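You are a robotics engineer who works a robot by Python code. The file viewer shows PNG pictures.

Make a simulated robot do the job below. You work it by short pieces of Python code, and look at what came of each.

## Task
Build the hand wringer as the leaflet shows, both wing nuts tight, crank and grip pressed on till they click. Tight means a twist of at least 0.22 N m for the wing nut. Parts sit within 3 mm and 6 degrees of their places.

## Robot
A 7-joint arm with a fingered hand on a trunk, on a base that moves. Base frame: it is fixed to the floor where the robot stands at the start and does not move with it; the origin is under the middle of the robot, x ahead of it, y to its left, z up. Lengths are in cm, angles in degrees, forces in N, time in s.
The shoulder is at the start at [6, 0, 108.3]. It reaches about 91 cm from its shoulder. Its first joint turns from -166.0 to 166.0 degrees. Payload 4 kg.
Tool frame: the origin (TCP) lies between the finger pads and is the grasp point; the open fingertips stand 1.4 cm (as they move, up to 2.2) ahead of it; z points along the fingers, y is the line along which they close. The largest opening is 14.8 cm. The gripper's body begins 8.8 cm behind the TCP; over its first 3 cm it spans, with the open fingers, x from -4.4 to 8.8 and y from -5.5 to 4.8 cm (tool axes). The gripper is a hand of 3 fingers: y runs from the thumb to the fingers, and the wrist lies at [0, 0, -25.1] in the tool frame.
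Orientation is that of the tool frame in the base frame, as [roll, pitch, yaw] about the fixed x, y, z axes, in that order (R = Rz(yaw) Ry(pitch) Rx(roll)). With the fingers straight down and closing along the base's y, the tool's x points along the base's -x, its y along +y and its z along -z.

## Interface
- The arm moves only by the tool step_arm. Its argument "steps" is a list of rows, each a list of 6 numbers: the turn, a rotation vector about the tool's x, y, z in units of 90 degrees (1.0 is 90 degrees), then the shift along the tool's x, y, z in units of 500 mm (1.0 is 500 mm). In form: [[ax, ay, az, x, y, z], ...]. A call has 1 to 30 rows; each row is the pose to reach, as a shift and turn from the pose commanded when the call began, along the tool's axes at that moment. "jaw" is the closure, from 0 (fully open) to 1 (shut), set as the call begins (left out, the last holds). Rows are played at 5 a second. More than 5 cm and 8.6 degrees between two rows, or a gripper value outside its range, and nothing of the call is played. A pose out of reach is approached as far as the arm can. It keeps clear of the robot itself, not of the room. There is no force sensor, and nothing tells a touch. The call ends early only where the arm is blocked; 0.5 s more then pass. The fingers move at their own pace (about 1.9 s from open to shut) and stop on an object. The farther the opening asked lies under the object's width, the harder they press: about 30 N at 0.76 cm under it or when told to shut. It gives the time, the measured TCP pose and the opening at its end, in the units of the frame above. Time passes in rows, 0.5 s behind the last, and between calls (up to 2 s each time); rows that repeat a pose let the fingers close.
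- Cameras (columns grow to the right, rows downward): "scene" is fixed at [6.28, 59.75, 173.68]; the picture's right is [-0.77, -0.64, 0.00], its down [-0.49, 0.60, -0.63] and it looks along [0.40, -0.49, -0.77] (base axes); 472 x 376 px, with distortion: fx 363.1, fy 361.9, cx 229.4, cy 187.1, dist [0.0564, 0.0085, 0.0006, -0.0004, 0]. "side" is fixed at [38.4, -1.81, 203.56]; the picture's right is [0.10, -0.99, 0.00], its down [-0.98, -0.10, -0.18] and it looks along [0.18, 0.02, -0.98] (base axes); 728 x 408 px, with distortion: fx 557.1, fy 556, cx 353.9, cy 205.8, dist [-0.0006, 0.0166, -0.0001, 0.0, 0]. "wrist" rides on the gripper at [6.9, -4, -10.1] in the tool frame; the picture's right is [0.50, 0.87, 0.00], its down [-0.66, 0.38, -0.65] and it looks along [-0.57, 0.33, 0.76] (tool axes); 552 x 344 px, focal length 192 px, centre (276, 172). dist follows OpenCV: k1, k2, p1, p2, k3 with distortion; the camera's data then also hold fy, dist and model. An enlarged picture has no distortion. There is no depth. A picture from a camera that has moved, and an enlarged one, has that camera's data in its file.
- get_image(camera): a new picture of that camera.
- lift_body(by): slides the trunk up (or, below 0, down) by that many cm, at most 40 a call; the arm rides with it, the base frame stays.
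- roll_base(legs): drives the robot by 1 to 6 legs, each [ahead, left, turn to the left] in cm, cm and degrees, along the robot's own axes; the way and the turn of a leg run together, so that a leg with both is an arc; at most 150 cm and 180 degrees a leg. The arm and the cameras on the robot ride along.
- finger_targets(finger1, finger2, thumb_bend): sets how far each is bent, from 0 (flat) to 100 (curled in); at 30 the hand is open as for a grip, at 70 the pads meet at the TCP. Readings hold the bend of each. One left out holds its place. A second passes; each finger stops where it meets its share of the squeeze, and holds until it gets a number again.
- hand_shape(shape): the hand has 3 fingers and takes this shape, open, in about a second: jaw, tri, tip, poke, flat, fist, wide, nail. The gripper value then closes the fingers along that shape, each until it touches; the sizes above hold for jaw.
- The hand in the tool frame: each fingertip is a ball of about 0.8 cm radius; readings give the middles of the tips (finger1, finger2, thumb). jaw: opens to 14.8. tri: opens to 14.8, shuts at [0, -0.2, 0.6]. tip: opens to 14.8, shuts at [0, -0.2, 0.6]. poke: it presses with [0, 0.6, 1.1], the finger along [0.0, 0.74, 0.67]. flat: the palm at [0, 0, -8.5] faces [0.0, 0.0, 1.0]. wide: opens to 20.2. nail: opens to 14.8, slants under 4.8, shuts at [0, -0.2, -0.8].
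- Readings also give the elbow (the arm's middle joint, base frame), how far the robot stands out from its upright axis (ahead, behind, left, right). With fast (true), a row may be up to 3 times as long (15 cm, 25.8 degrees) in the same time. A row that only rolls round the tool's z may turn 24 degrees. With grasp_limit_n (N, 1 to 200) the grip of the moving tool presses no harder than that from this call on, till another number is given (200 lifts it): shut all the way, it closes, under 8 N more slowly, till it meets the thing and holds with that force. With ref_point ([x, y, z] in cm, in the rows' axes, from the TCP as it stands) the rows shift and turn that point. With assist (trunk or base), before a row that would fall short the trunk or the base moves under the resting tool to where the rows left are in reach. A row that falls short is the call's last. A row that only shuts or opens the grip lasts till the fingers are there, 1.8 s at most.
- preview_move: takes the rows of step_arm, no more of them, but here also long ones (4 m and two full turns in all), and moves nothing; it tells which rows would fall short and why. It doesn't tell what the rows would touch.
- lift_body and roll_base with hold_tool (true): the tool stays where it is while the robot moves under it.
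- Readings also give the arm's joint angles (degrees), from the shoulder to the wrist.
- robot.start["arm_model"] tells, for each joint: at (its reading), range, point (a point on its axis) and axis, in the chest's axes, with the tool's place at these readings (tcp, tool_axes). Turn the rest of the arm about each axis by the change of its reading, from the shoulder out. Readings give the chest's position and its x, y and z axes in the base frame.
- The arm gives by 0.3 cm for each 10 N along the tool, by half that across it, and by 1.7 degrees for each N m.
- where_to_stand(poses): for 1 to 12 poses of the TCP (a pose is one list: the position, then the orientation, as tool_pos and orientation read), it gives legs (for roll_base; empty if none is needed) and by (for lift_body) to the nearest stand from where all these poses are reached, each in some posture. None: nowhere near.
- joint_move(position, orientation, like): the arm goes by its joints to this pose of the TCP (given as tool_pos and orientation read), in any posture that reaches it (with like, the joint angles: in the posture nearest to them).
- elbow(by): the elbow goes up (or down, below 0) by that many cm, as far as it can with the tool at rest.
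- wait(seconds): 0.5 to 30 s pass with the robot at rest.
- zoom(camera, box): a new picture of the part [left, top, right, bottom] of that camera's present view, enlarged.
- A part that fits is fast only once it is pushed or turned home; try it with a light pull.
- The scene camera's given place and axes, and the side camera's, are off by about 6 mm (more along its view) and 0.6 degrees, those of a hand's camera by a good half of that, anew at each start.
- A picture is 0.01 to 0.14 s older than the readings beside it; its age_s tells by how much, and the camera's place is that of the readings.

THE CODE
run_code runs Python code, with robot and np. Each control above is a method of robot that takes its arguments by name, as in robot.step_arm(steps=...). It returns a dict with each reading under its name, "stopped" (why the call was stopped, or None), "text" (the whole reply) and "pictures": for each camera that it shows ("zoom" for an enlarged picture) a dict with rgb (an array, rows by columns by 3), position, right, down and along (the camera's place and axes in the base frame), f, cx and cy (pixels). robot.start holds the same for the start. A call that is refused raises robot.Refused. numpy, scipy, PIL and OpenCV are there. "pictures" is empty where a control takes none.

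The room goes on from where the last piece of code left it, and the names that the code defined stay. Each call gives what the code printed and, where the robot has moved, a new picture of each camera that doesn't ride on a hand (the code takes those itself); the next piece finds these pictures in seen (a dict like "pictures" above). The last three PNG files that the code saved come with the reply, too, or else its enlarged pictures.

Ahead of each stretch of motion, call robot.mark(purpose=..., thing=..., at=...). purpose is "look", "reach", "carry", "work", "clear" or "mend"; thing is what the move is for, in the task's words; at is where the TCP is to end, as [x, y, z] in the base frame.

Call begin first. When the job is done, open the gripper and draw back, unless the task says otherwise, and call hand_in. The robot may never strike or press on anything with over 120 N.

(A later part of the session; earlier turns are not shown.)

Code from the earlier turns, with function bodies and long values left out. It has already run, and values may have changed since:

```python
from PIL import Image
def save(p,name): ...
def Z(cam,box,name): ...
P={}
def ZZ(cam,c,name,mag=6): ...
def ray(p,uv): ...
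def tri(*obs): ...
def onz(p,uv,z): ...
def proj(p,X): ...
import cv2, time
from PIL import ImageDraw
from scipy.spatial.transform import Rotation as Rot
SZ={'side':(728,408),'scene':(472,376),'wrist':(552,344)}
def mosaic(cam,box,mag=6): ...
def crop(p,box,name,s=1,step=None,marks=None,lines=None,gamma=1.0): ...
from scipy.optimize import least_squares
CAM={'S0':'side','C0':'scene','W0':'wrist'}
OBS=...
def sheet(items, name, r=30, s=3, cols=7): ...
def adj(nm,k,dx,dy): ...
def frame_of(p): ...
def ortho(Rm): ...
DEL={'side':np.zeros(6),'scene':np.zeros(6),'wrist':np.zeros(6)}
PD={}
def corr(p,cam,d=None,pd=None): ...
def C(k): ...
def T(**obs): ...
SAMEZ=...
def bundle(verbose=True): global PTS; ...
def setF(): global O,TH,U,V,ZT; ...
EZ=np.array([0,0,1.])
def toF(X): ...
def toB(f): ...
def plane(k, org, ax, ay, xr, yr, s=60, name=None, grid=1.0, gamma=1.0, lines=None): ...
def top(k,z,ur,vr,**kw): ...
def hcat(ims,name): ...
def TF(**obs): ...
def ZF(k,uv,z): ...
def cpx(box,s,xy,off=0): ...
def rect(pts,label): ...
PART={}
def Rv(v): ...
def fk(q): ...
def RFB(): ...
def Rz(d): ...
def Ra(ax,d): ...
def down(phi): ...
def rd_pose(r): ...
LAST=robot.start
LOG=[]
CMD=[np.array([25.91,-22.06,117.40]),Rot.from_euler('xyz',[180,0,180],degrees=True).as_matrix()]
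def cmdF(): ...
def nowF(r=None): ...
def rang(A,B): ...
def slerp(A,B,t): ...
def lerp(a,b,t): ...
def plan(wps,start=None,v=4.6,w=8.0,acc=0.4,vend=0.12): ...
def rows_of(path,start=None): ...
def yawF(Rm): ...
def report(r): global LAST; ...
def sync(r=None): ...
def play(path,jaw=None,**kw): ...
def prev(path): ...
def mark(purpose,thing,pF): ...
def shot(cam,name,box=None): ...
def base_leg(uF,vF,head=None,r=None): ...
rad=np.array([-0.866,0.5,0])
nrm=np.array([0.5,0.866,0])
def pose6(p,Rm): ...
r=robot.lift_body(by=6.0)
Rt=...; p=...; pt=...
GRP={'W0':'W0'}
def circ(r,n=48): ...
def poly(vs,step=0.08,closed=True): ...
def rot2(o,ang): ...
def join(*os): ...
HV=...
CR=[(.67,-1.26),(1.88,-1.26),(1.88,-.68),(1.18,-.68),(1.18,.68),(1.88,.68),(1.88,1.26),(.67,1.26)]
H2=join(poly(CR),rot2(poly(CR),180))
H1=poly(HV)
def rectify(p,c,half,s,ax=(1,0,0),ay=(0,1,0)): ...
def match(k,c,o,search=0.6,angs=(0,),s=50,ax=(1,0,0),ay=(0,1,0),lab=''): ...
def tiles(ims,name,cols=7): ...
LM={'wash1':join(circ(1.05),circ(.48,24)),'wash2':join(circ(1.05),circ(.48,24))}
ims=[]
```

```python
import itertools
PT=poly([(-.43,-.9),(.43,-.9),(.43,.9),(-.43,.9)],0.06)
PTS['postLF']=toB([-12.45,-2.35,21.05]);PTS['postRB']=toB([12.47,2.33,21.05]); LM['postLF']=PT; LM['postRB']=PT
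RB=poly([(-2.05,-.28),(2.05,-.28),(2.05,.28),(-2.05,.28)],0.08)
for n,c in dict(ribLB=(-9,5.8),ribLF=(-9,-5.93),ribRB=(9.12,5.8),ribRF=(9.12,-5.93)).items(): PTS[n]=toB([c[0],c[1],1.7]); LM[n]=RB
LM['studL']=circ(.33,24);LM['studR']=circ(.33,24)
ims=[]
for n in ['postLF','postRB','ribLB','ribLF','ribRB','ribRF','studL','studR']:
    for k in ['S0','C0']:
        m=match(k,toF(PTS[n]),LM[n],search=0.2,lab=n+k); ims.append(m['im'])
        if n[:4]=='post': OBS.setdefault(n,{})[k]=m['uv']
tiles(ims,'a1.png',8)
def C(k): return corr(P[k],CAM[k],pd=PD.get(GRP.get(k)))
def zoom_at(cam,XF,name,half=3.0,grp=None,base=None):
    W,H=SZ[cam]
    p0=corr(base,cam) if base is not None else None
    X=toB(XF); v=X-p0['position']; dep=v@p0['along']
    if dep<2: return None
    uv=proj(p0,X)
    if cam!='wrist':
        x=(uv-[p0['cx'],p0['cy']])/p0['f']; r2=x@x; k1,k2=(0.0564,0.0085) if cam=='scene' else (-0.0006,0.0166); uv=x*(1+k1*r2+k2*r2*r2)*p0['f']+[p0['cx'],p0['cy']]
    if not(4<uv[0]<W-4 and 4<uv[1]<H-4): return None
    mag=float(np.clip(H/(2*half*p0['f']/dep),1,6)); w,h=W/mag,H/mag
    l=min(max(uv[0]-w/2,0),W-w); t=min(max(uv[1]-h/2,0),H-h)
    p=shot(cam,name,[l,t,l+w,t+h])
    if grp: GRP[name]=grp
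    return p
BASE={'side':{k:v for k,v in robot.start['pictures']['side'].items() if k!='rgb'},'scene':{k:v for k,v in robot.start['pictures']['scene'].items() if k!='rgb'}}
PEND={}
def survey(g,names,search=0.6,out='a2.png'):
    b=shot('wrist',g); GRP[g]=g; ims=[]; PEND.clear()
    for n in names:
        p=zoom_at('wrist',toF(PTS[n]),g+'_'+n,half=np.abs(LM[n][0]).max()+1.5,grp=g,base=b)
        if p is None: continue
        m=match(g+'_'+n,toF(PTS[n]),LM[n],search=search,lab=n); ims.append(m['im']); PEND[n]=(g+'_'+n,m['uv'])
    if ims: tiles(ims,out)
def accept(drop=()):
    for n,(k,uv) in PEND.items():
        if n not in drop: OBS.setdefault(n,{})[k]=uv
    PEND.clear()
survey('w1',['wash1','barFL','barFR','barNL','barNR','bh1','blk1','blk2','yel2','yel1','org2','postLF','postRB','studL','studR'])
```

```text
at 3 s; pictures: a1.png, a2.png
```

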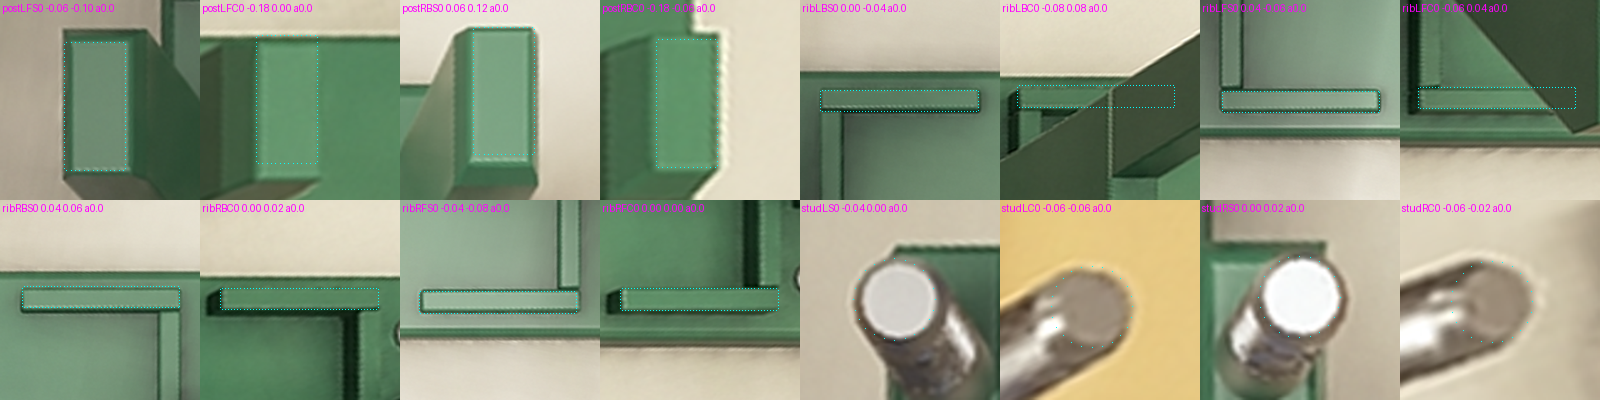

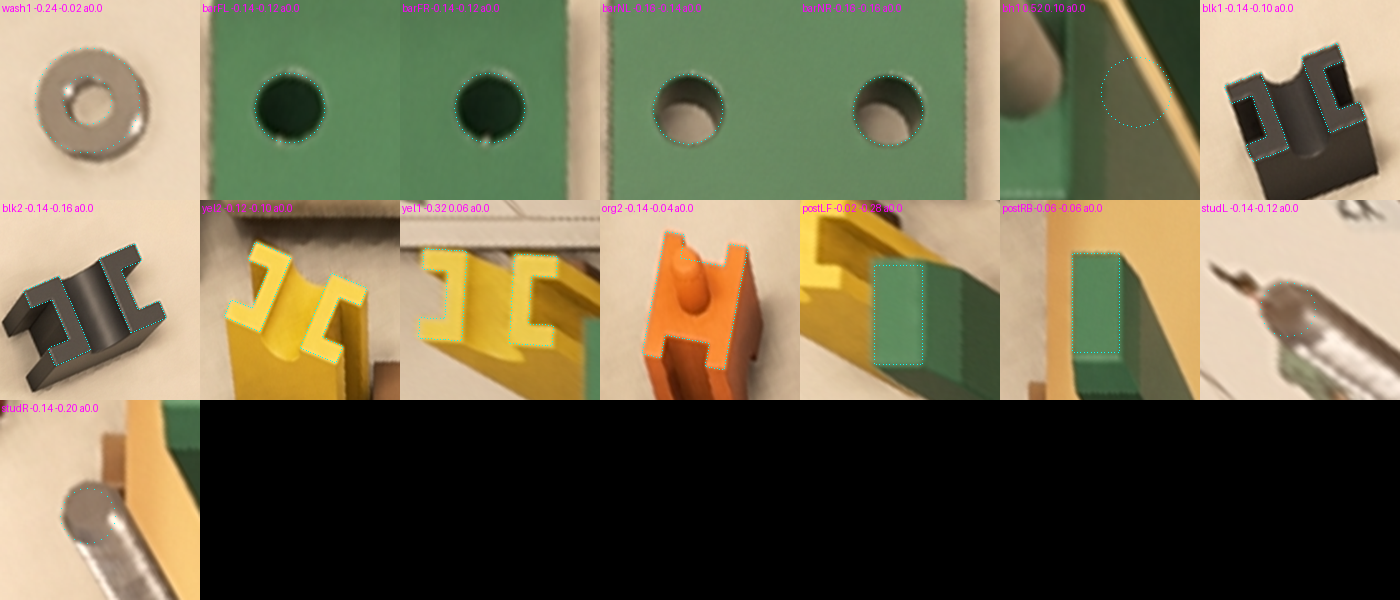

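```python
accept(drop=['bh1','postLF','postRB','studL','studR'])
for n in ['postLF','postRB']: OBS.pop(n,None)
LM['postLF']=LM['postRB']=poly([(-.4,-.86),(.4,-.86),(.4,.86),(-.4,.86)],0.06); LM['studL']=LM['studR']=circ(.29,24)
FIX={n:toF(PTS[n]) for n in ['org1','postLF','postRB','ribLB','ribLF','ribRB','ribRF']}
SAMEZ+= [['blk1','blk2'],['yel1','yel2']]
from scipy.sparse import lil_matrix
SPD=np.array([.07,.07,.07,.08,.08,.08])
def bundle(verbose=True):
    names=[n for n in OBS if len(OBS[n])>=2]; cams=list(DEL); ni={n:i for i,n in enumerate(names)}
    ob=[(n,k,uv) for n in names for k,uv in OBS[n].items()]
    gs=sorted({GRP[k] for n,k,uv in ob if CAM[k]=='wrist'}); gi={g:i for i,g in enumerate(gs)}
    I_n=np.array([ni[o[0]] for o in ob]); I_c=np.array([cams.index(CAM[o[1]]) for o in ob]); I_g=np.array([gi[GRP[o[1]]] if CAM[o[1]]=='wrist' else len(gs) for o in ob])
    R0=np.array([ortho(frame_of(P[o[1]])) for o in ob]); O0=np.array([P[o[1]]['position'] for o in ob],float)
    xy=np.array([[(o[2][0]-P[o[1]]['cx'])/P[o[1]]['f'],(o[2][1]-P[o[1]]['cy'])/P[o[1]]['f']] for o in ob]); ff=np.array([P[o[1]]['f'] for o in ob])
    X0=np.array([PTS[n] if n in PTS else T(**OBS[n])[0] for n in names]); dist=np.linalg.norm(X0[I_n]-O0,axis=1); sg=np.hypot(0.8/ff,0.025/dist)
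    x0=np.concatenate([np.concatenate([DEL[c] for c in cams])]+[PD.get(g,np.zeros(6)) for g in gs]+[X0.ravel()]); ng=len(gs)
    pr=np.array([np.array([.45,.45,.7,.45,.45,.45])*(0.55 if c=='wrist' else 1) for c in cams])
    def res(x,raw=False):
        D=x[:18].reshape(3,6); pd=np.vstack([x[18:18+6*ng].reshape(ng,6),np.zeros(6)]); X=x[18+6*ng:].reshape(-1,3)
        Rd=Rot.from_rotvec(np.radians(D[:,3:])).as_matrix(); Rp=Rot.from_rotvec(np.radians(pd[:,3:])).as_matrix()
        o=O0+np.einsum('nij,nj->ni',R0,D[I_c,:3])+pd[I_g,:3]; Rm=Rp[I_g]@R0@Rd[I_c]
        v=np.einsum('nji,nj->ni',Rm,X[I_n]-o); e=(v[:,:2]/v[:,2:]-xy)/sg[:,None]
        if raw: return e
        r=[e.ravel(),(D/pr).ravel(),(pd[:-1]/SPD).ravel()]
        for g in SAMEZ:
            z=X[[ni[n] for n in g],2]; r.append((z-z.mean())/0.03)
        return np.concatenate(r)
    s=least_squares(res,x0,loss='soft_l1',f_scale=2.0); x=s.x
    for i,c in enumerate(cams): DEL[c]=x[6*i:6*i+6]
    for g in gs: PD[g]=x[18+6*gi[g]:24+6*gi[g]]
    O_old=O.copy(); PTS.update(dict(zip(names,x[18+6*ng:].reshape(-1,3)))); setF()
    for n in FIX: PTS[n]=toB(FIX[n])
    if verbose:
        sd=np.sqrt(np.diag(np.linalg.inv(s.jac.T@s.jac))); e=np.linalg.norm(res(x,True),axis=1)
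        print('rms %.2f'%np.sqrt(np.mean(e**2)/2),'big',[(o[0],o[1],round(v,1)) for o,v in zip(ob,e) if v>3.5])
        print('wrist',DEL['wrist'],sd[12:18],'| O',O,'moved',O-O_old,'sd',sd[18+6*ng:][:3],'TH %.2f'%TH)
        for g in gs[-3:]: print('  ',g,PD[g])
bundle()
# tray outline
TR=poly([(-10.3,-5.2),(10.3,-5.2),(10.3,5.2),(-10.3,5.2)],0.25)
for z in (2.4,2.6,2.8):
    print(z,[ (m['c'],m['ang']) for m in [match(k,[-24.25,-1.2,z],rot2(TR,94),search=0.5,angs=(-.4,-.2,0,.2,.4),s=30) for k in('S0','C0')]])
hcat([top('S0',2.6,(-32,-17),(-13,11),s=45),top('C0',2.6,(-32,-17),(-13,11),s=45)],'a1.png')
```

```text
rms 0.44 big []
wrist [ 0.07 -0.07 -0.1   0.03  0.1  -0.02] [0.22 0.23 0.29 0.13 0.14 0.14] | O [55.79  4.73 80.59] moved [-0.19 -0.07  0.25] sd [0.24 0.24 0.32] TH 17.48
   W0 [-0.04  0.02  0.03  0.04  0.02 -0.01]
   w1 [ 0.03 -0.01 -0.03 -0.03 -0.02  0.01]
2.4 [(array([-24.18,  -1.2 ,   2.4 ]), 0.2), (array([-24.12,  -1.13,   2.4 ]), 0.2)]
2.6 [(array([-24.15,  -1.23,   2.6 ]), 0.2), (array([-24.15,  -1.17,   2.6 ]), 0.2)]
2.8 [(array([-24.12,  -1.23,   2.8 ]), 0.2), (array([-24.22,  -1.4 ,   2.8 ]), 0.2)]
at 3 s; pictures: a1.png
```

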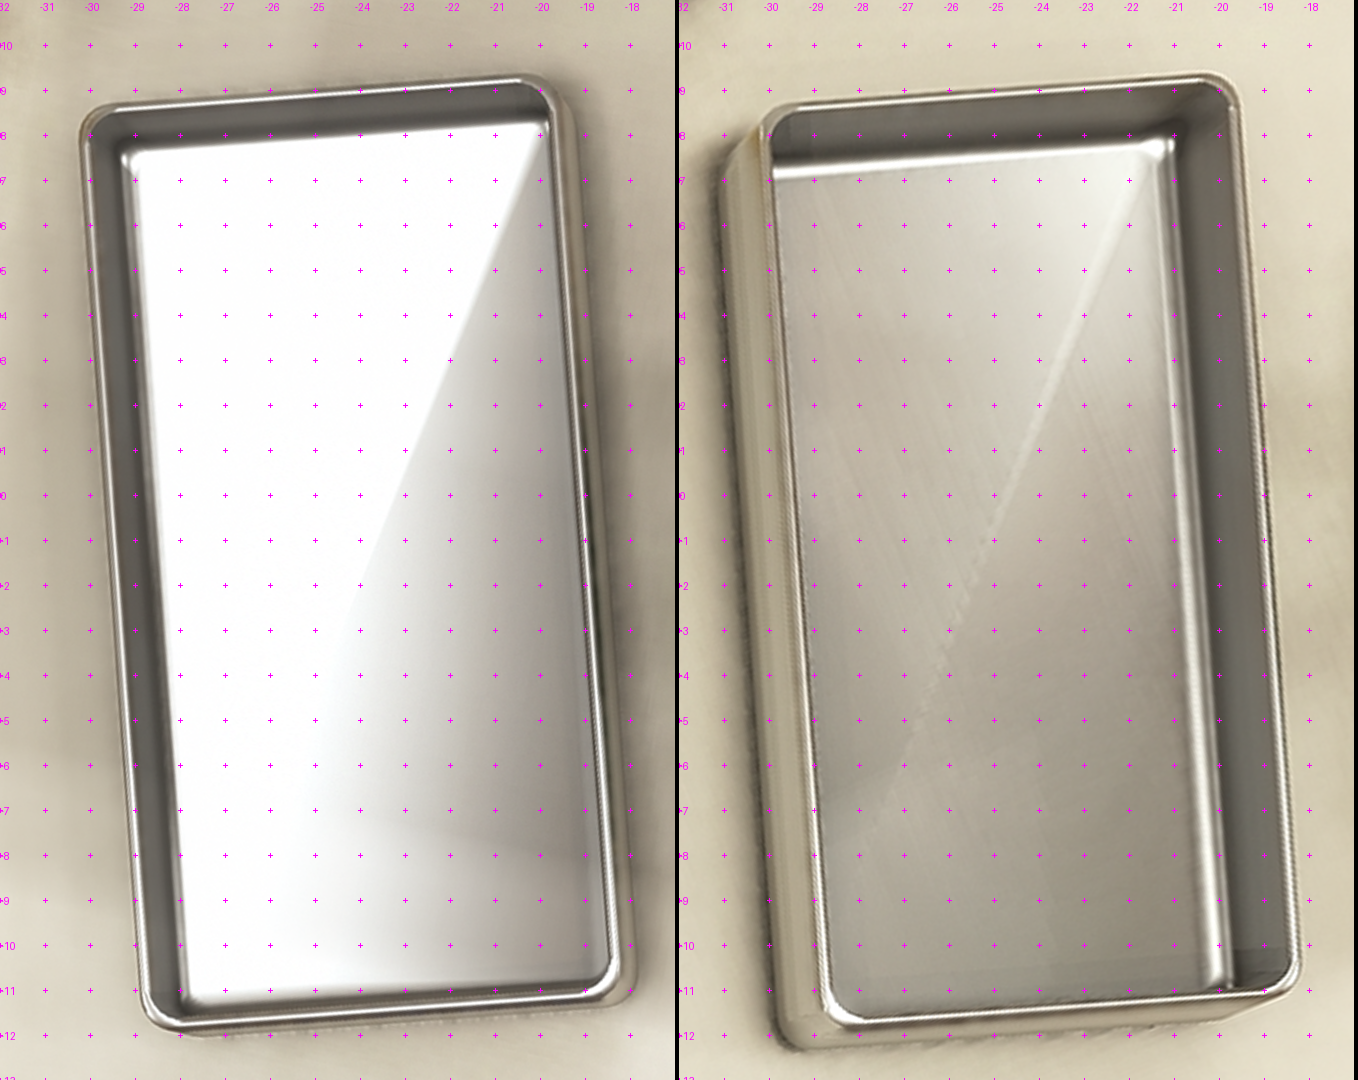

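```python
def sphere_outline(p,X,r,n=60):
    v=X-p['position']; d=np.linalg.norm(v); v=v/d; a=np.cross(v,[0,0,1.]); a/=np.linalg.norm(a); b=np.cross(v,a); t=np.linspace(0,2*np.pi,n)
    return proj(p,X-v*r*r/d+(np.cos(t)[:,None]*a+np.sin(t)[:,None]*b)*r*np.sqrt(1-r*r/d/d))
def tool_from_cam(p):
    # tool pose implied by the wrist picture's own pose and the mean nominal mounting
    Rt=ortho(frame_of(p))@RC0.T; return np.array(p['position'])-Rt@PC0,Rt
MOUNT=[]
for p,r_ in ((P['w0'],robot.start),(P['w1'],LAST)):
    pt,Rt=rd_pose(r_); MOUNT.append((Rt.T@(p['position']-pt),Rt.T@frame_of(p)))
PC0=np.mean([m[0] for m in MOUNT],0); RC0=ortho(sum(m[1] for m in MOUNT))
tips=np.array([[7.1,4.1,.58],[-7.1,4.1,.58],[0,-8.2,.58]]); ims=[]
pt,Rt=tool_from_cam(P['w1'])
for i,t in enumerate(tips):
    X=pt+Rt@t; p=zoom_at('wrist',toF(X),'tip%d'%i,half=1.6,base=P['w1']); q=corr(p,'wrist'); uv=proj(q,X)
    ims.append(crop(p,[uv[0]-150,uv[1]-150,uv[0]+150,uv[1]+150],None,s=1.6,lines=[sphere_outline(q,X,0.8)],marks=[uv],gamma=0.7))
hcat(ims,'a1.png')
pt,Rt=rd_pose(LAST); ims=[]
for cam in('scene','side'):
  for i,t in enumerate(tips):
    X=pt+Rt@t; p=zoom_at(cam,toF(X),'tip%d'%i+cam,half=1.6,base=BASE[cam])
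    if p is None: continue
    q=corr(p,cam); uv=proj(q,X)
    ims.append(crop(p,[uv[0]-50,uv[1]-50,uv[0]+50,uv[1]+50],None,s=2.6,lines=[sphere_outline(q,X,0.8)],marks=[uv],gamma=0.8))
hcat(ims,'a2.png');
```

```text
at 3 s; pictures: a1.png, a2.png
```

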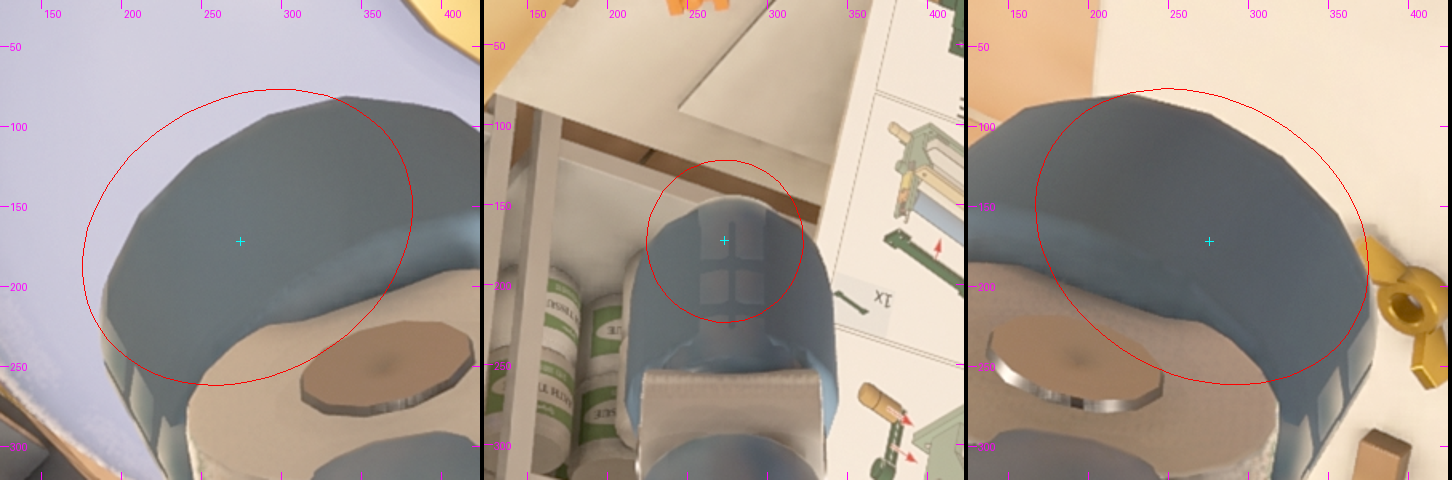

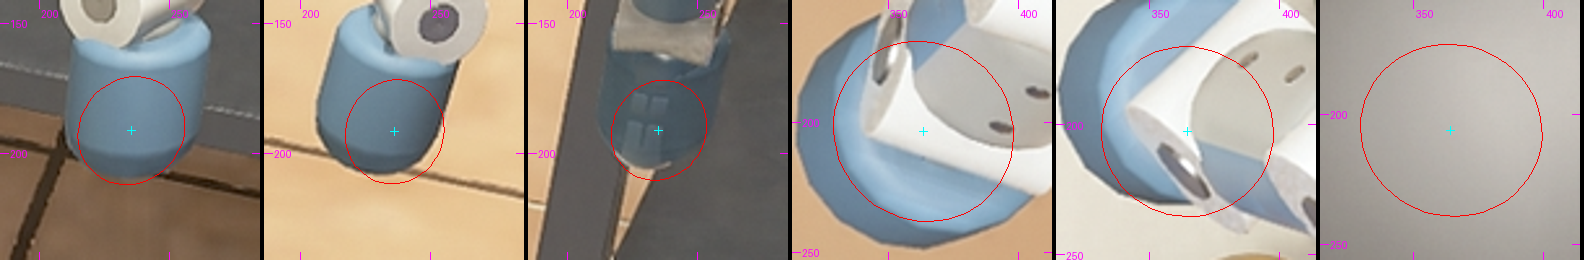

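```python
ph=184.2; Rg=down(ph); tc=np.array([-24.2,-1.22,0]); pg=tc+Rg[:,1]*2.1+[0,0,2.2]
path=plan([dict(p=[-24,-3,36],R=Rg,b=10),dict(p=pg+[0,0,7])])
prev(path); prev(plan([dict(p=[-24,-3,36],R=Rg,b=10),dict(p=pg)]))
print(np.array([q[0] for q in path]))
```

```text
20 rows; every row is in reach
fingertips at the last pose, as now bent (base frame): [[38.7, 30.6, 89.2], [51.8, 35.8, 89.2], [49.8, 21.8, 89.2]]
21 rows; every row is in reach
fingertips at the last pose, as now bent (base frame): [[38.7, 30.5, 82.2], [51.8, 35.8, 82.2], [49.8, 21.7, 82.2]]
[[ 21.44 -18.25  42.57]
 [ 20.24 -17.85  42.4 ]
 [ 17.29 -16.86  41.97]
 [ 13.21 -15.49  41.38]
 [  9.09 -14.1   40.79]
 [  4.96 -12.72  40.19]
 [  0.83 -11.33  39.59]
 [ -3.3   -9.95  38.99]
 [ -7.43  -8.56  38.4 ]
 [-11.56  -7.18  37.8 ]
 [-15.68  -5.79  37.17]
 [-19.58  -4.45  35.7 ]
 [-22.67  -3.34  32.83]
 [-24.39  -2.64  28.87]
 [-24.98  -2.3   24.54]
 [-25.36  -2.04  20.16]
 [-25.73  -1.77  15.79]
 [-26.05  -1.54  12.  ]
 [-26.24  -1.41   9.86]
 [-26.29  -1.37   9.2 ]]
at 3 s; pictures: scene, side
```

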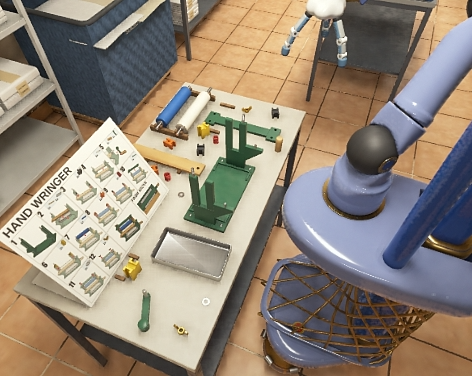

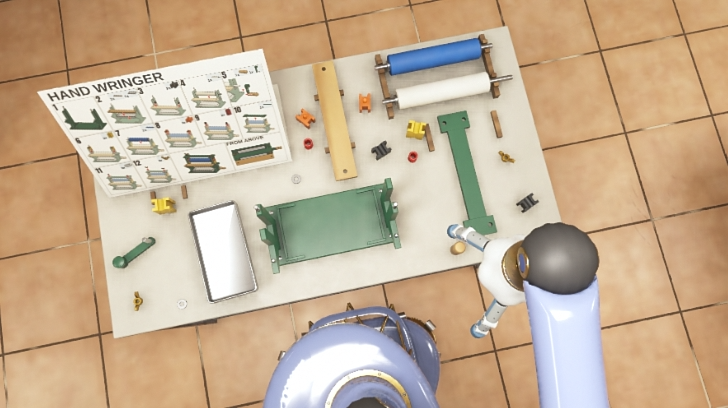

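```python
mark('reach','tray',pg)
r=robot.hand_shape(shape='wide'); report(r)
path=plan([dict(p=[-26.5,-2,36],R=Rg,b=9),dict(p=pg+[0,0,6])])
r=play(path,jaw=0.12)
survey('w2',['wash1','wash2','yel1','postLF','studL','ribLB','ribLF','ribRB','ribRF','bh1','blk1'],out='a2.png'); save(P['w2'],'a1.png')
```

```text
t 4.0 stopped None | cmd [ 22.06 -18.46  42.66] phi 179.9 | read-cmd [-0.01  0.    0.02] [0. 0. 0.]
   open 20.16 wide bend [5.0, 5.0, 0.0] tips [[9.52, 5.44, -1.23], [-9.49, 5.52, -1.16], [-0.08, -10.86, -1.41]]
   q [-46.9, -39.6, -56.0, 106.6, -32.2, 97.0, -96.3] elbowF [ 16.06 -49.91  60.84] chest [13.58, -8.58, 114.04]
t 8.6 stopped None | cmd [-26.29  -1.37   8.2 ] phi -175.8 | read-cmd [0.07 0.07 0.02] [-0.09 -0.11  0.22]
   open 17.59 wide bend [18.0, 18.0, 13.0] tips [[8.34, 4.79, -0.25], [-8.28, 4.74, -0.3], [0.01, -9.73, -0.32]]
   q [-54.6, 41.3, -24.7, 106.3, 26.4, 38.2, -80.2] elbowF [-19.43 -22.65  56.42] chest [13.65, -8.56, 114.25]
at 9 s; pictures: scene, side, a2.png, a1.png
```

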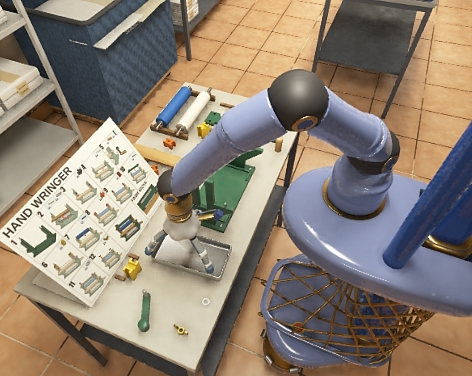

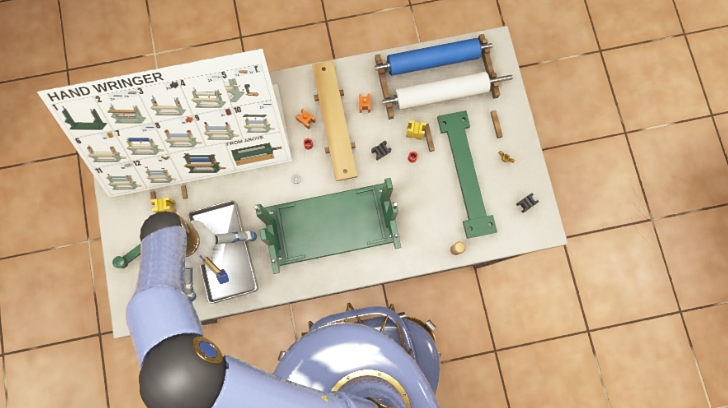

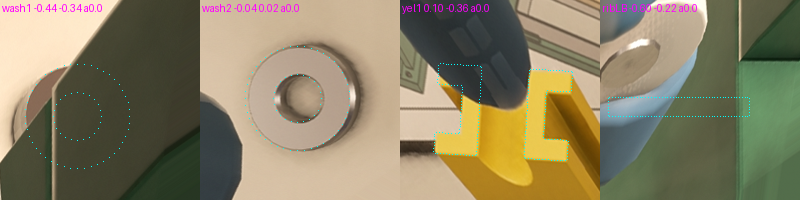

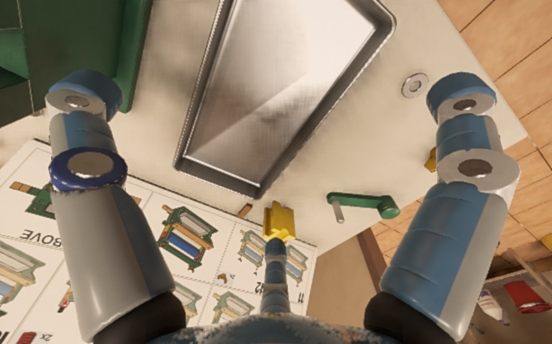

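```python
accept(drop=['wash1','ribLB','ribLF'])
p=zoom_at('wrist',[-43,2.5,2.5],'w2c',half=5,grp='w2',base=P['w2']); crop('w2c',[0,0,552,344],'a1.png',s=2.5,marks=[proj(C('w2c'),PTS['crpin']),proj(C('w2c'),toB([-46.61,.95,2.25]))])
bundle()
def box_lines(p,c,hx,hy,ang,z):
    vs=np.array([(-hx,-hy,0),(hx,-hy,0),(hx,hy,0),(-hx,hy,0),(-hx,-hy,0)])@Rz(ang).T+[c[0],c[1],z]; return proj(p,toB(vs))
crop('w2',[0,0,552,344],'a2.png',s=2.5,lines=[box_lines(C('w2'),tc,10.33,5.33,94.2,2.55)]);
```

```text
rms 0.44 big []
wrist [-0.03 -0.13 -0.13  0.06  0.11 -0.07] [0.19 0.21 0.29 0.1  0.1  0.11] | O [55.87  4.72 80.32] moved [ 0.08 -0.01 -0.27] sd [0.22 0.22 0.28] TH 17.54
   W0 [-0.06  0.01  0.01  0.04  0.04 -0.01]
   w1 [ 0.04 -0.   -0.04 -0.04 -0.01  0.01]
   w2 [ 0.01  0.    0.03  0.01 -0.03  0.02]
at 9 s; pictures: a1.png, a2.png
```

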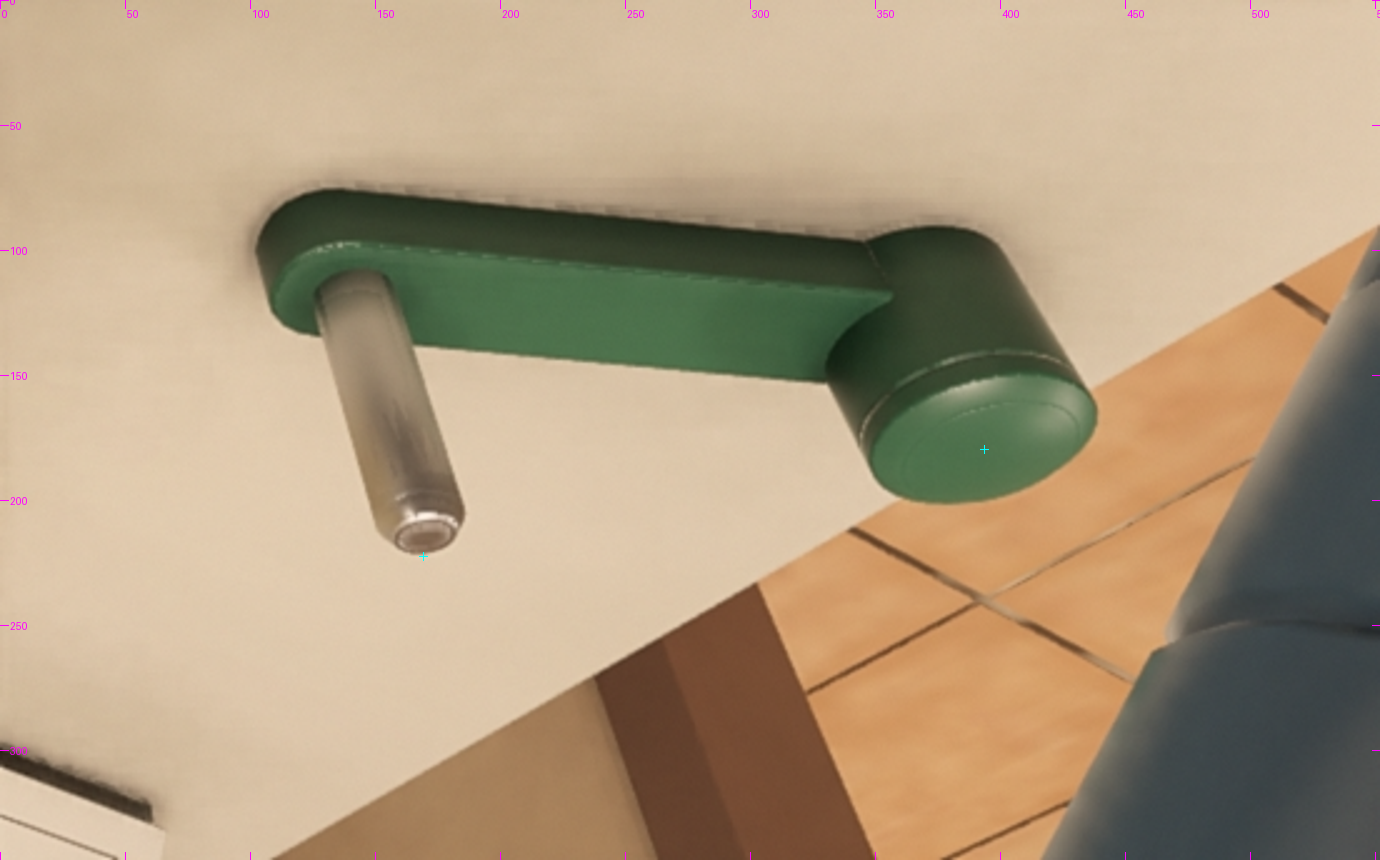

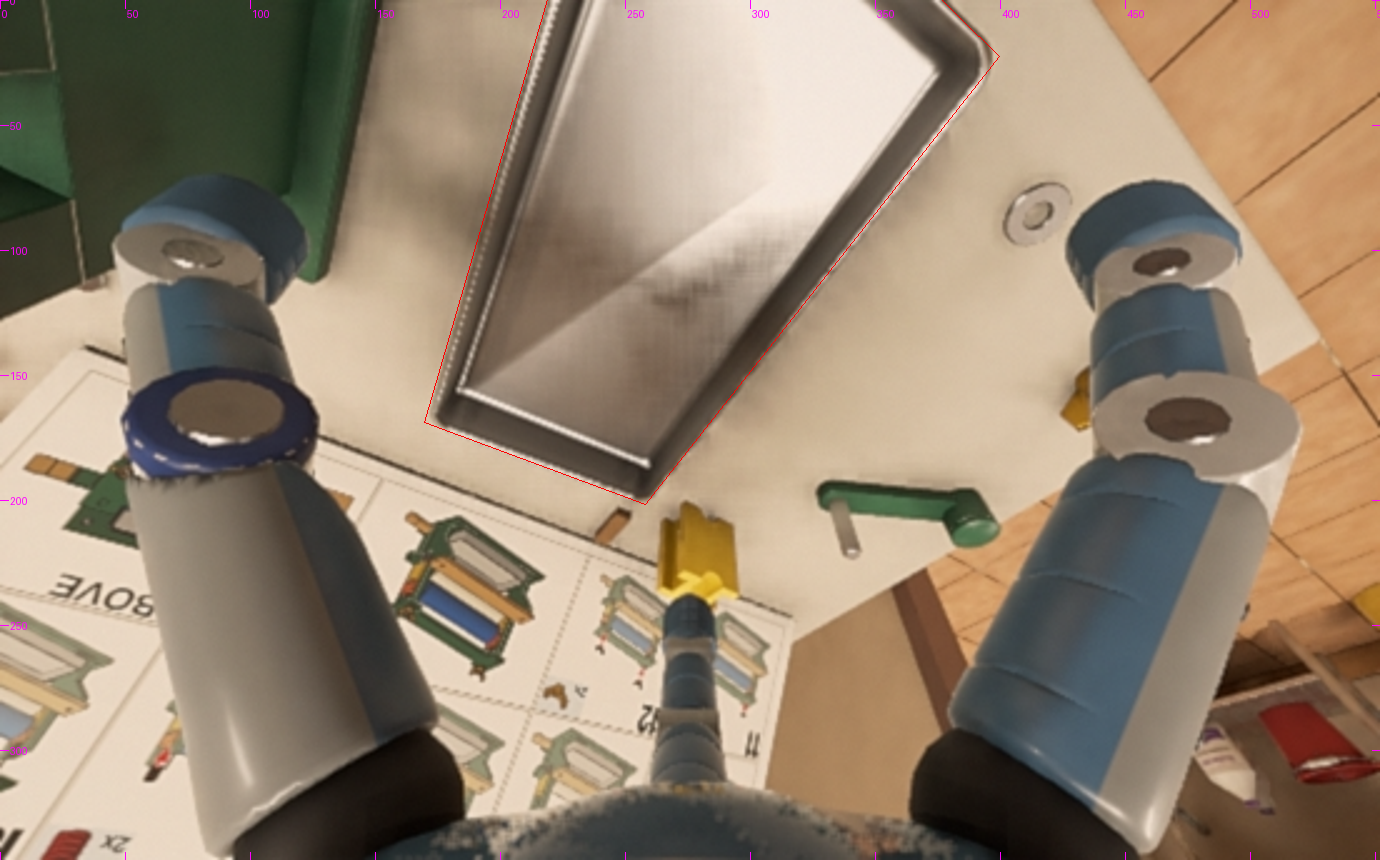

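```python
OBS['crpin']['w2c']=(169.8,215.2); OBS['crhub']={'S0':(171,1477),'C0':(261,1481),'w2c':(393.8,176.0)}
bundle(); print(toF(PTS['crpin']),toF(PTS['crhub']))
r=play(plan([dict(p=pg,R=Rg,v=2.0)]))
r=play([cmdF()],jaw=1.0,grasp_limit_n=15)
p=shot('wrist','w3'); crop('w3',[0,0,552,344],'a1.png',s=2,lines=[box_lines(C('w3'),tc,10.33,5.33,94.2,2.55)])
p=zoom_at('scene',[-24,-1,5],'c3',half=13,base=BASE['scene']); crop('c3',[0,0,472,376],'a2.png',s=2,lines=[box_lines(C('c3'),tc,10.33,5.33,94.2,2.55)]);
```

```text
rms 0.45 big []
wrist [-0.03 -0.13 -0.13  0.07  0.11 -0.07] [0.19 0.21 0.29 0.1  0.1  0.11] | O [55.86  4.72 80.32] moved [-0.   -0.01  0.  ] sd [0.22 0.22 0.28] TH 17.53
   W0 [-0.06  0.01  0.01  0.04  0.04 -0.02]
   w1 [ 0.04 -0.   -0.04 -0.04 -0.01  0.01]
   w2 [ 0.01  0.    0.03  0.01 -0.04  0.02]
[-39.88   4.33   4.42] [-46.68   0.91   2.3 ]
t 9.8 stopped None | cmd [-26.29  -1.37   2.2 ] phi -175.8 | read-cmd [0.16 0.2  0.02] [-0.09 -0.11  0.17]
   open 17.59 wide bend [18.0, 18.0, 13.0] tips [[8.34, 4.79, -0.25], [-8.28, 4.74, -0.3], [0.01, -9.73, -0.32]]
   q [-50.6, 49.0, -19.5, 105.1, 29.1, 31.1, -82.4] elbowF [-20.47 -20.01  53.54] chest [13.63, -8.57, 114.25]
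t 11.7 stopped None | cmd [-26.29  -1.37   2.2 ] phi -175.8 | read-cmd [0.22 0.2  0.04] [-0.1  -0.01  0.17]
   open 14.22 wide bend [34.0, 32.0, 31.0] tips [[6.4, 3.79, 0.64], [-6.82, 3.89, 0.69], [0.0, -8.27, 0.49]]
   q [-50.6, 48.9, -19.5, 105.2, 29.1, 31.0, -82.4] elbowF [-20.48 -19.68  53.55] chest [13.64, -8.56, 114.25]
at 12 s; pictures: scene, side, a1.png, a2.png
```

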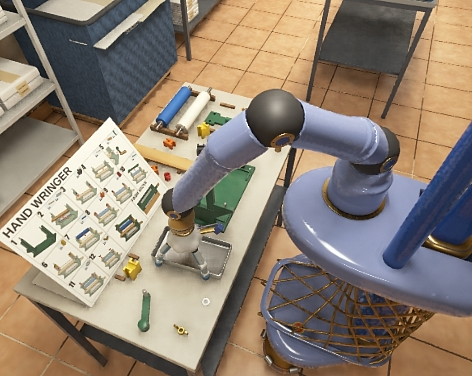

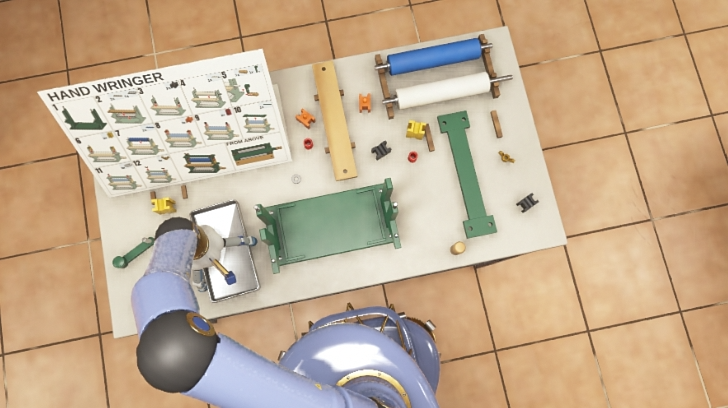

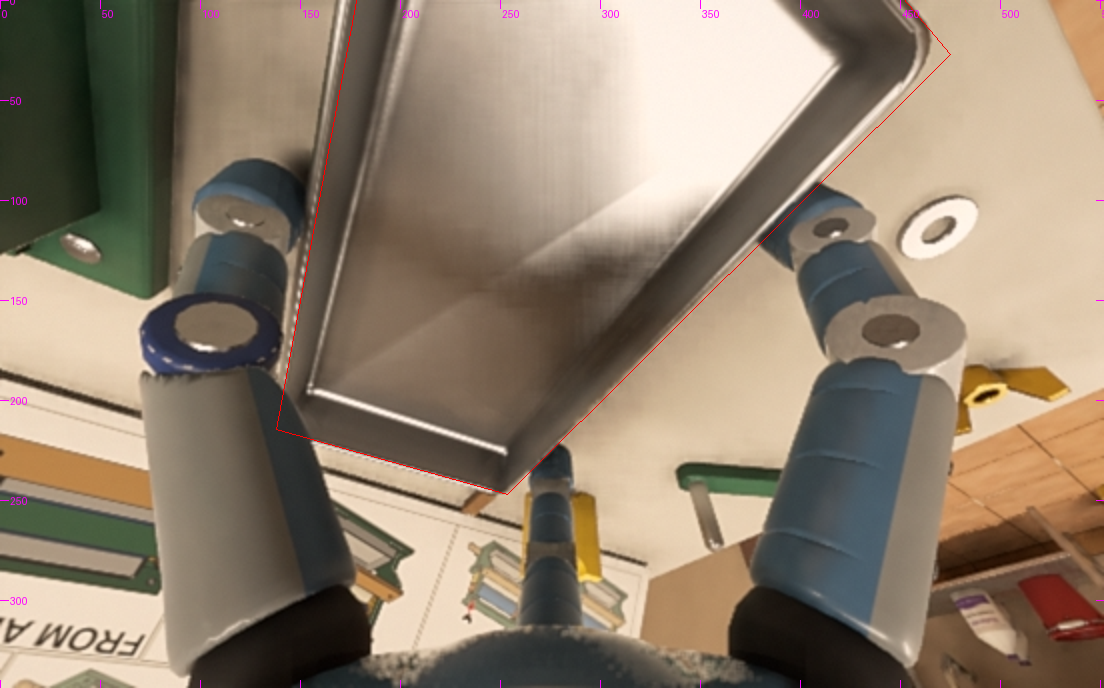

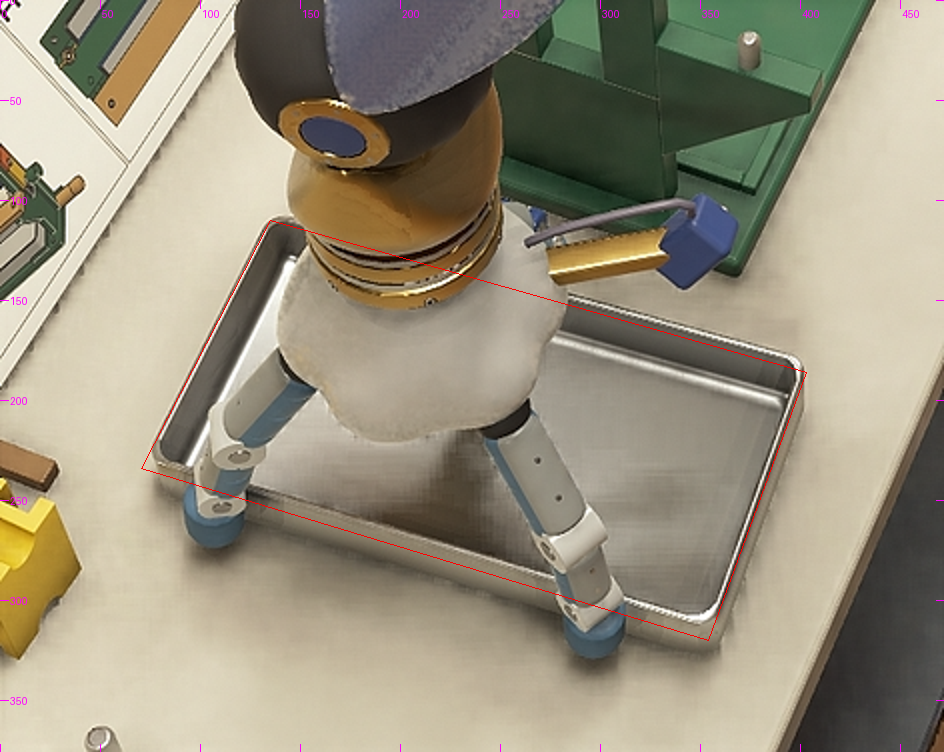

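```python
pp=np.array([0.05,2.3,3.4]); mark('carry','tray',pp)
path=plan([dict(p=pg+[0,0,29],R=down(184.2),b=5),dict(p=[0.05,2.3,32],R=down(90),b=4),dict(p=pp+[0,0,2.0],v=4)])
print(np.array([list(q[0])+[yawF(q[1])] for q in path])); prev(path)
r=play(path)
survey('w4',['ribLB','ribLF','ribRB','ribRF','wash1','bh1','blk1','postLF','postRB'],out='a2.png'); 
crop('w4',[0,0,552,344],'a1.png',s=2,lines=[box_lines(C('w4'),[0.05,-.07],10.33,5.33,0,1.2+2+2.55)])
p=zoom_at('scene',[0,0,5],'c4',half=13,base=BASE['scene']); crop('c4',[0,0,472,376],'a3.png',s=2,lines=[box_lines(C('c4'),[0.05,-.07],10.33,5.33,0,1.2+2+2.55)]);
```

```text
[[ -26.29   -1.37    2.95 -175.8 ]
 [ -26.29   -1.37    5.21 -175.8 ]
 [ -26.29   -1.37    9.16 -175.8 ]
 [ -26.29   -1.37   13.63 -175.8 ]
 [ -26.29   -1.37   18.1  -175.8 ]
 [ -26.29   -1.37   22.57 -175.8 ]
 [ -26.25   -1.37   27.04 -175.95]
 [ -24.57   -1.13   30.41  178.02]
 [ -22.39   -0.83   31.25  170.25]
 [ -20.22   -0.53   31.38  162.47]
 [ -18.04   -0.22   31.45  154.7 ]
 [ -15.87    0.08   31.52  146.93]
 [ -13.7     0.38   31.58  139.16]
 [ -11.52    0.69   31.65  131.38]
 [  -9.35    0.99   31.71  123.61]
 [  -7.18    1.29   31.78  115.84]
 [  -5.      1.6    31.85  108.06]
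 [  -2.83    1.9    31.82  100.29]
 [  -0.66    2.2    30.65   92.53]
 [   0.05    2.3    26.86   90.  ]
 [   0.05    2.3    22.98   90.  ]
 [   0.05    2.3    19.09   90.  ]
 [   0.05    2.3    15.2    90.  ]
 [   0.05    2.3    11.32   90.  ]
 [   0.05    2.3     7.8    90.  ]
 [   0.05    2.3     5.94   90.  ]
 [   0.05    2.3     5.4    90.  ]]
27 rows; every row is in reach
fingertips at the last pose, as now bent (base frame): [[60.0, 12.6, 85.2], [64.0, 0.0, 85.1], [50.3, 2.8, 85.3]]
t 17.6 stopped None | cmd [0.05 2.3  5.4 ] phi 90.0 | read-cmd [ 0.13  0.16 -0.02] [-0.1  -0.    0.37]
   open 13.61 wide bend [39.0, 38.0, 32.0] tips [[5.56, 3.39, 0.89], [-5.61, 3.5, 0.9], [0.01, -8.4, 0.46]]
   q [-28.9, 44.4, -35.3, 116.4, 46.0, 34.0, -39.0] elbowF [-10.65 -14.99  55.78] chest [13.66, -8.61, 114.22]
at 18 s; pictures: scene, side, a2.png, a1.png, a3.png
```

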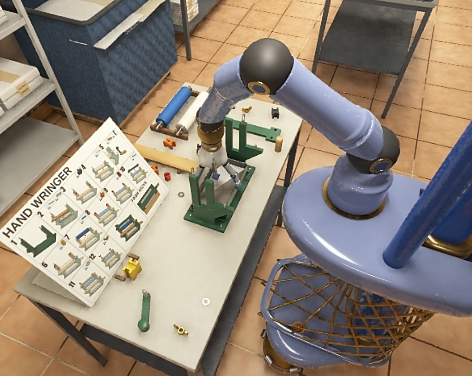

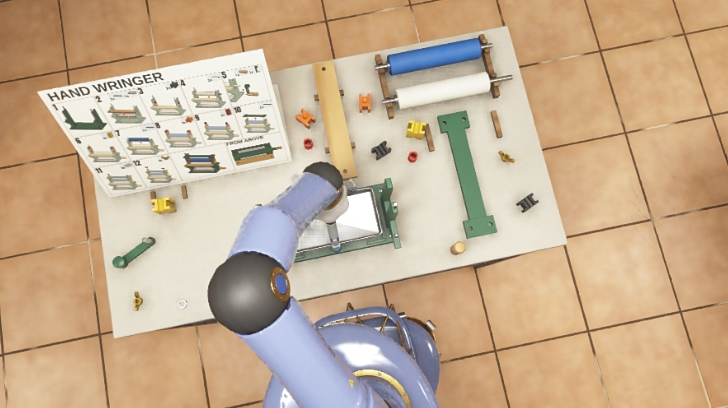

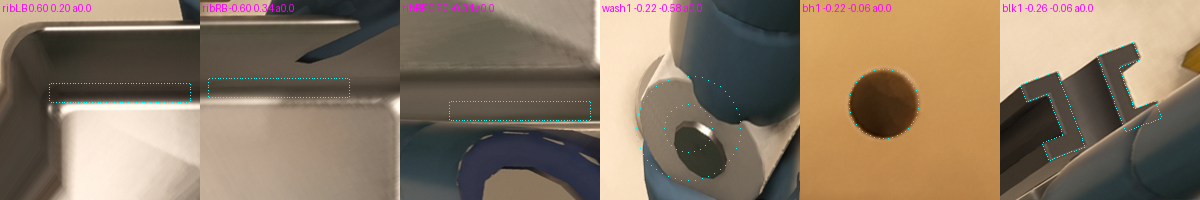

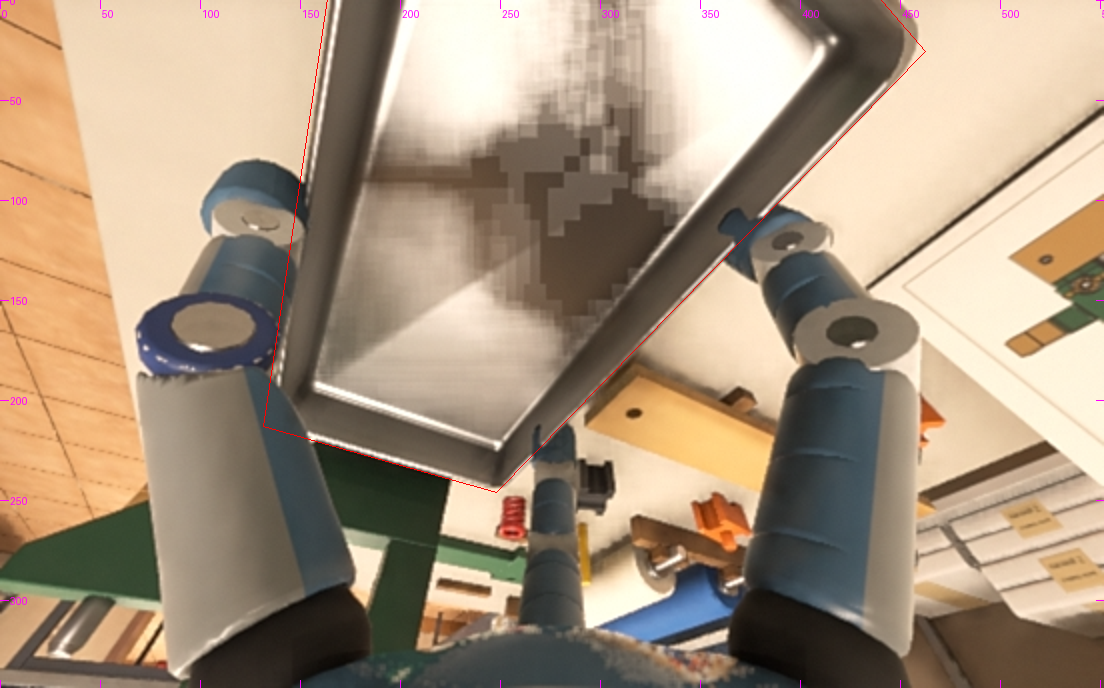

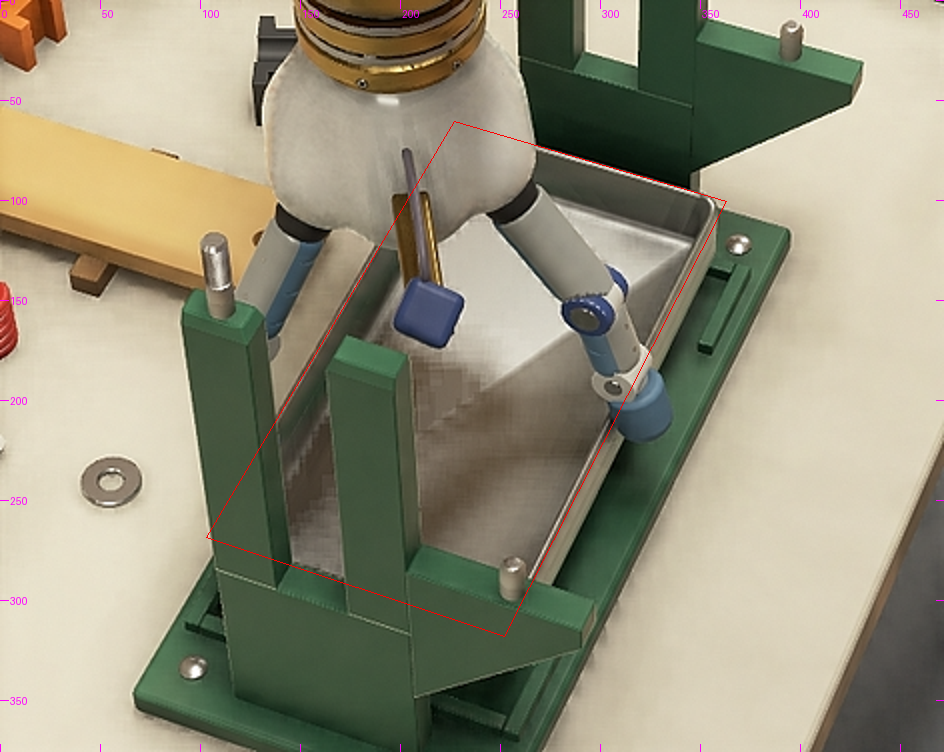

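```python
accept(drop=['ribLB','ribLF','ribRB','ribRF','wash1','postLF','postRB']); bundle()
zoom_at('side',[5,0,5],'s4',half=7,base=BASE['side'])
zoom_at('scene',[3,-1,5],'c4b',half=8,base=BASE['scene'])
L=[[(-10.28,-5.4),(10.38,-5.4),(10.38,5.26),(-10.28,5.26),(-10.28,-5.4)]]
z=5.55
ims=[top(k,z,(-12,12),(-7,7),s=45,lines=L) for k in('s4','c4b','w4')]
for i,im in enumerate(ims): im.save('a%d.png'%(i+1))
```

```text
rms 0.45 big []
wrist [ 0.01 -0.07 -0.04  0.06  0.12 -0.09] [0.11 0.18 0.21 0.1  0.1  0.11] | O [55.9   4.83 80.27] moved [ 0.04  0.11 -0.05] sd [0.1  0.11 0.27] TH 17.56
   w1 [ 0.05 -0.   -0.05 -0.04 -0.01  0.01]
   w2 [ 0.01  0.01  0.02  0.01 -0.03  0.02]
   w4 [ 0.01 -0.01  0.02 -0.01 -0.01 -0.01]
at 18 s; pictures: a1.png, a2.png, a3.png
```

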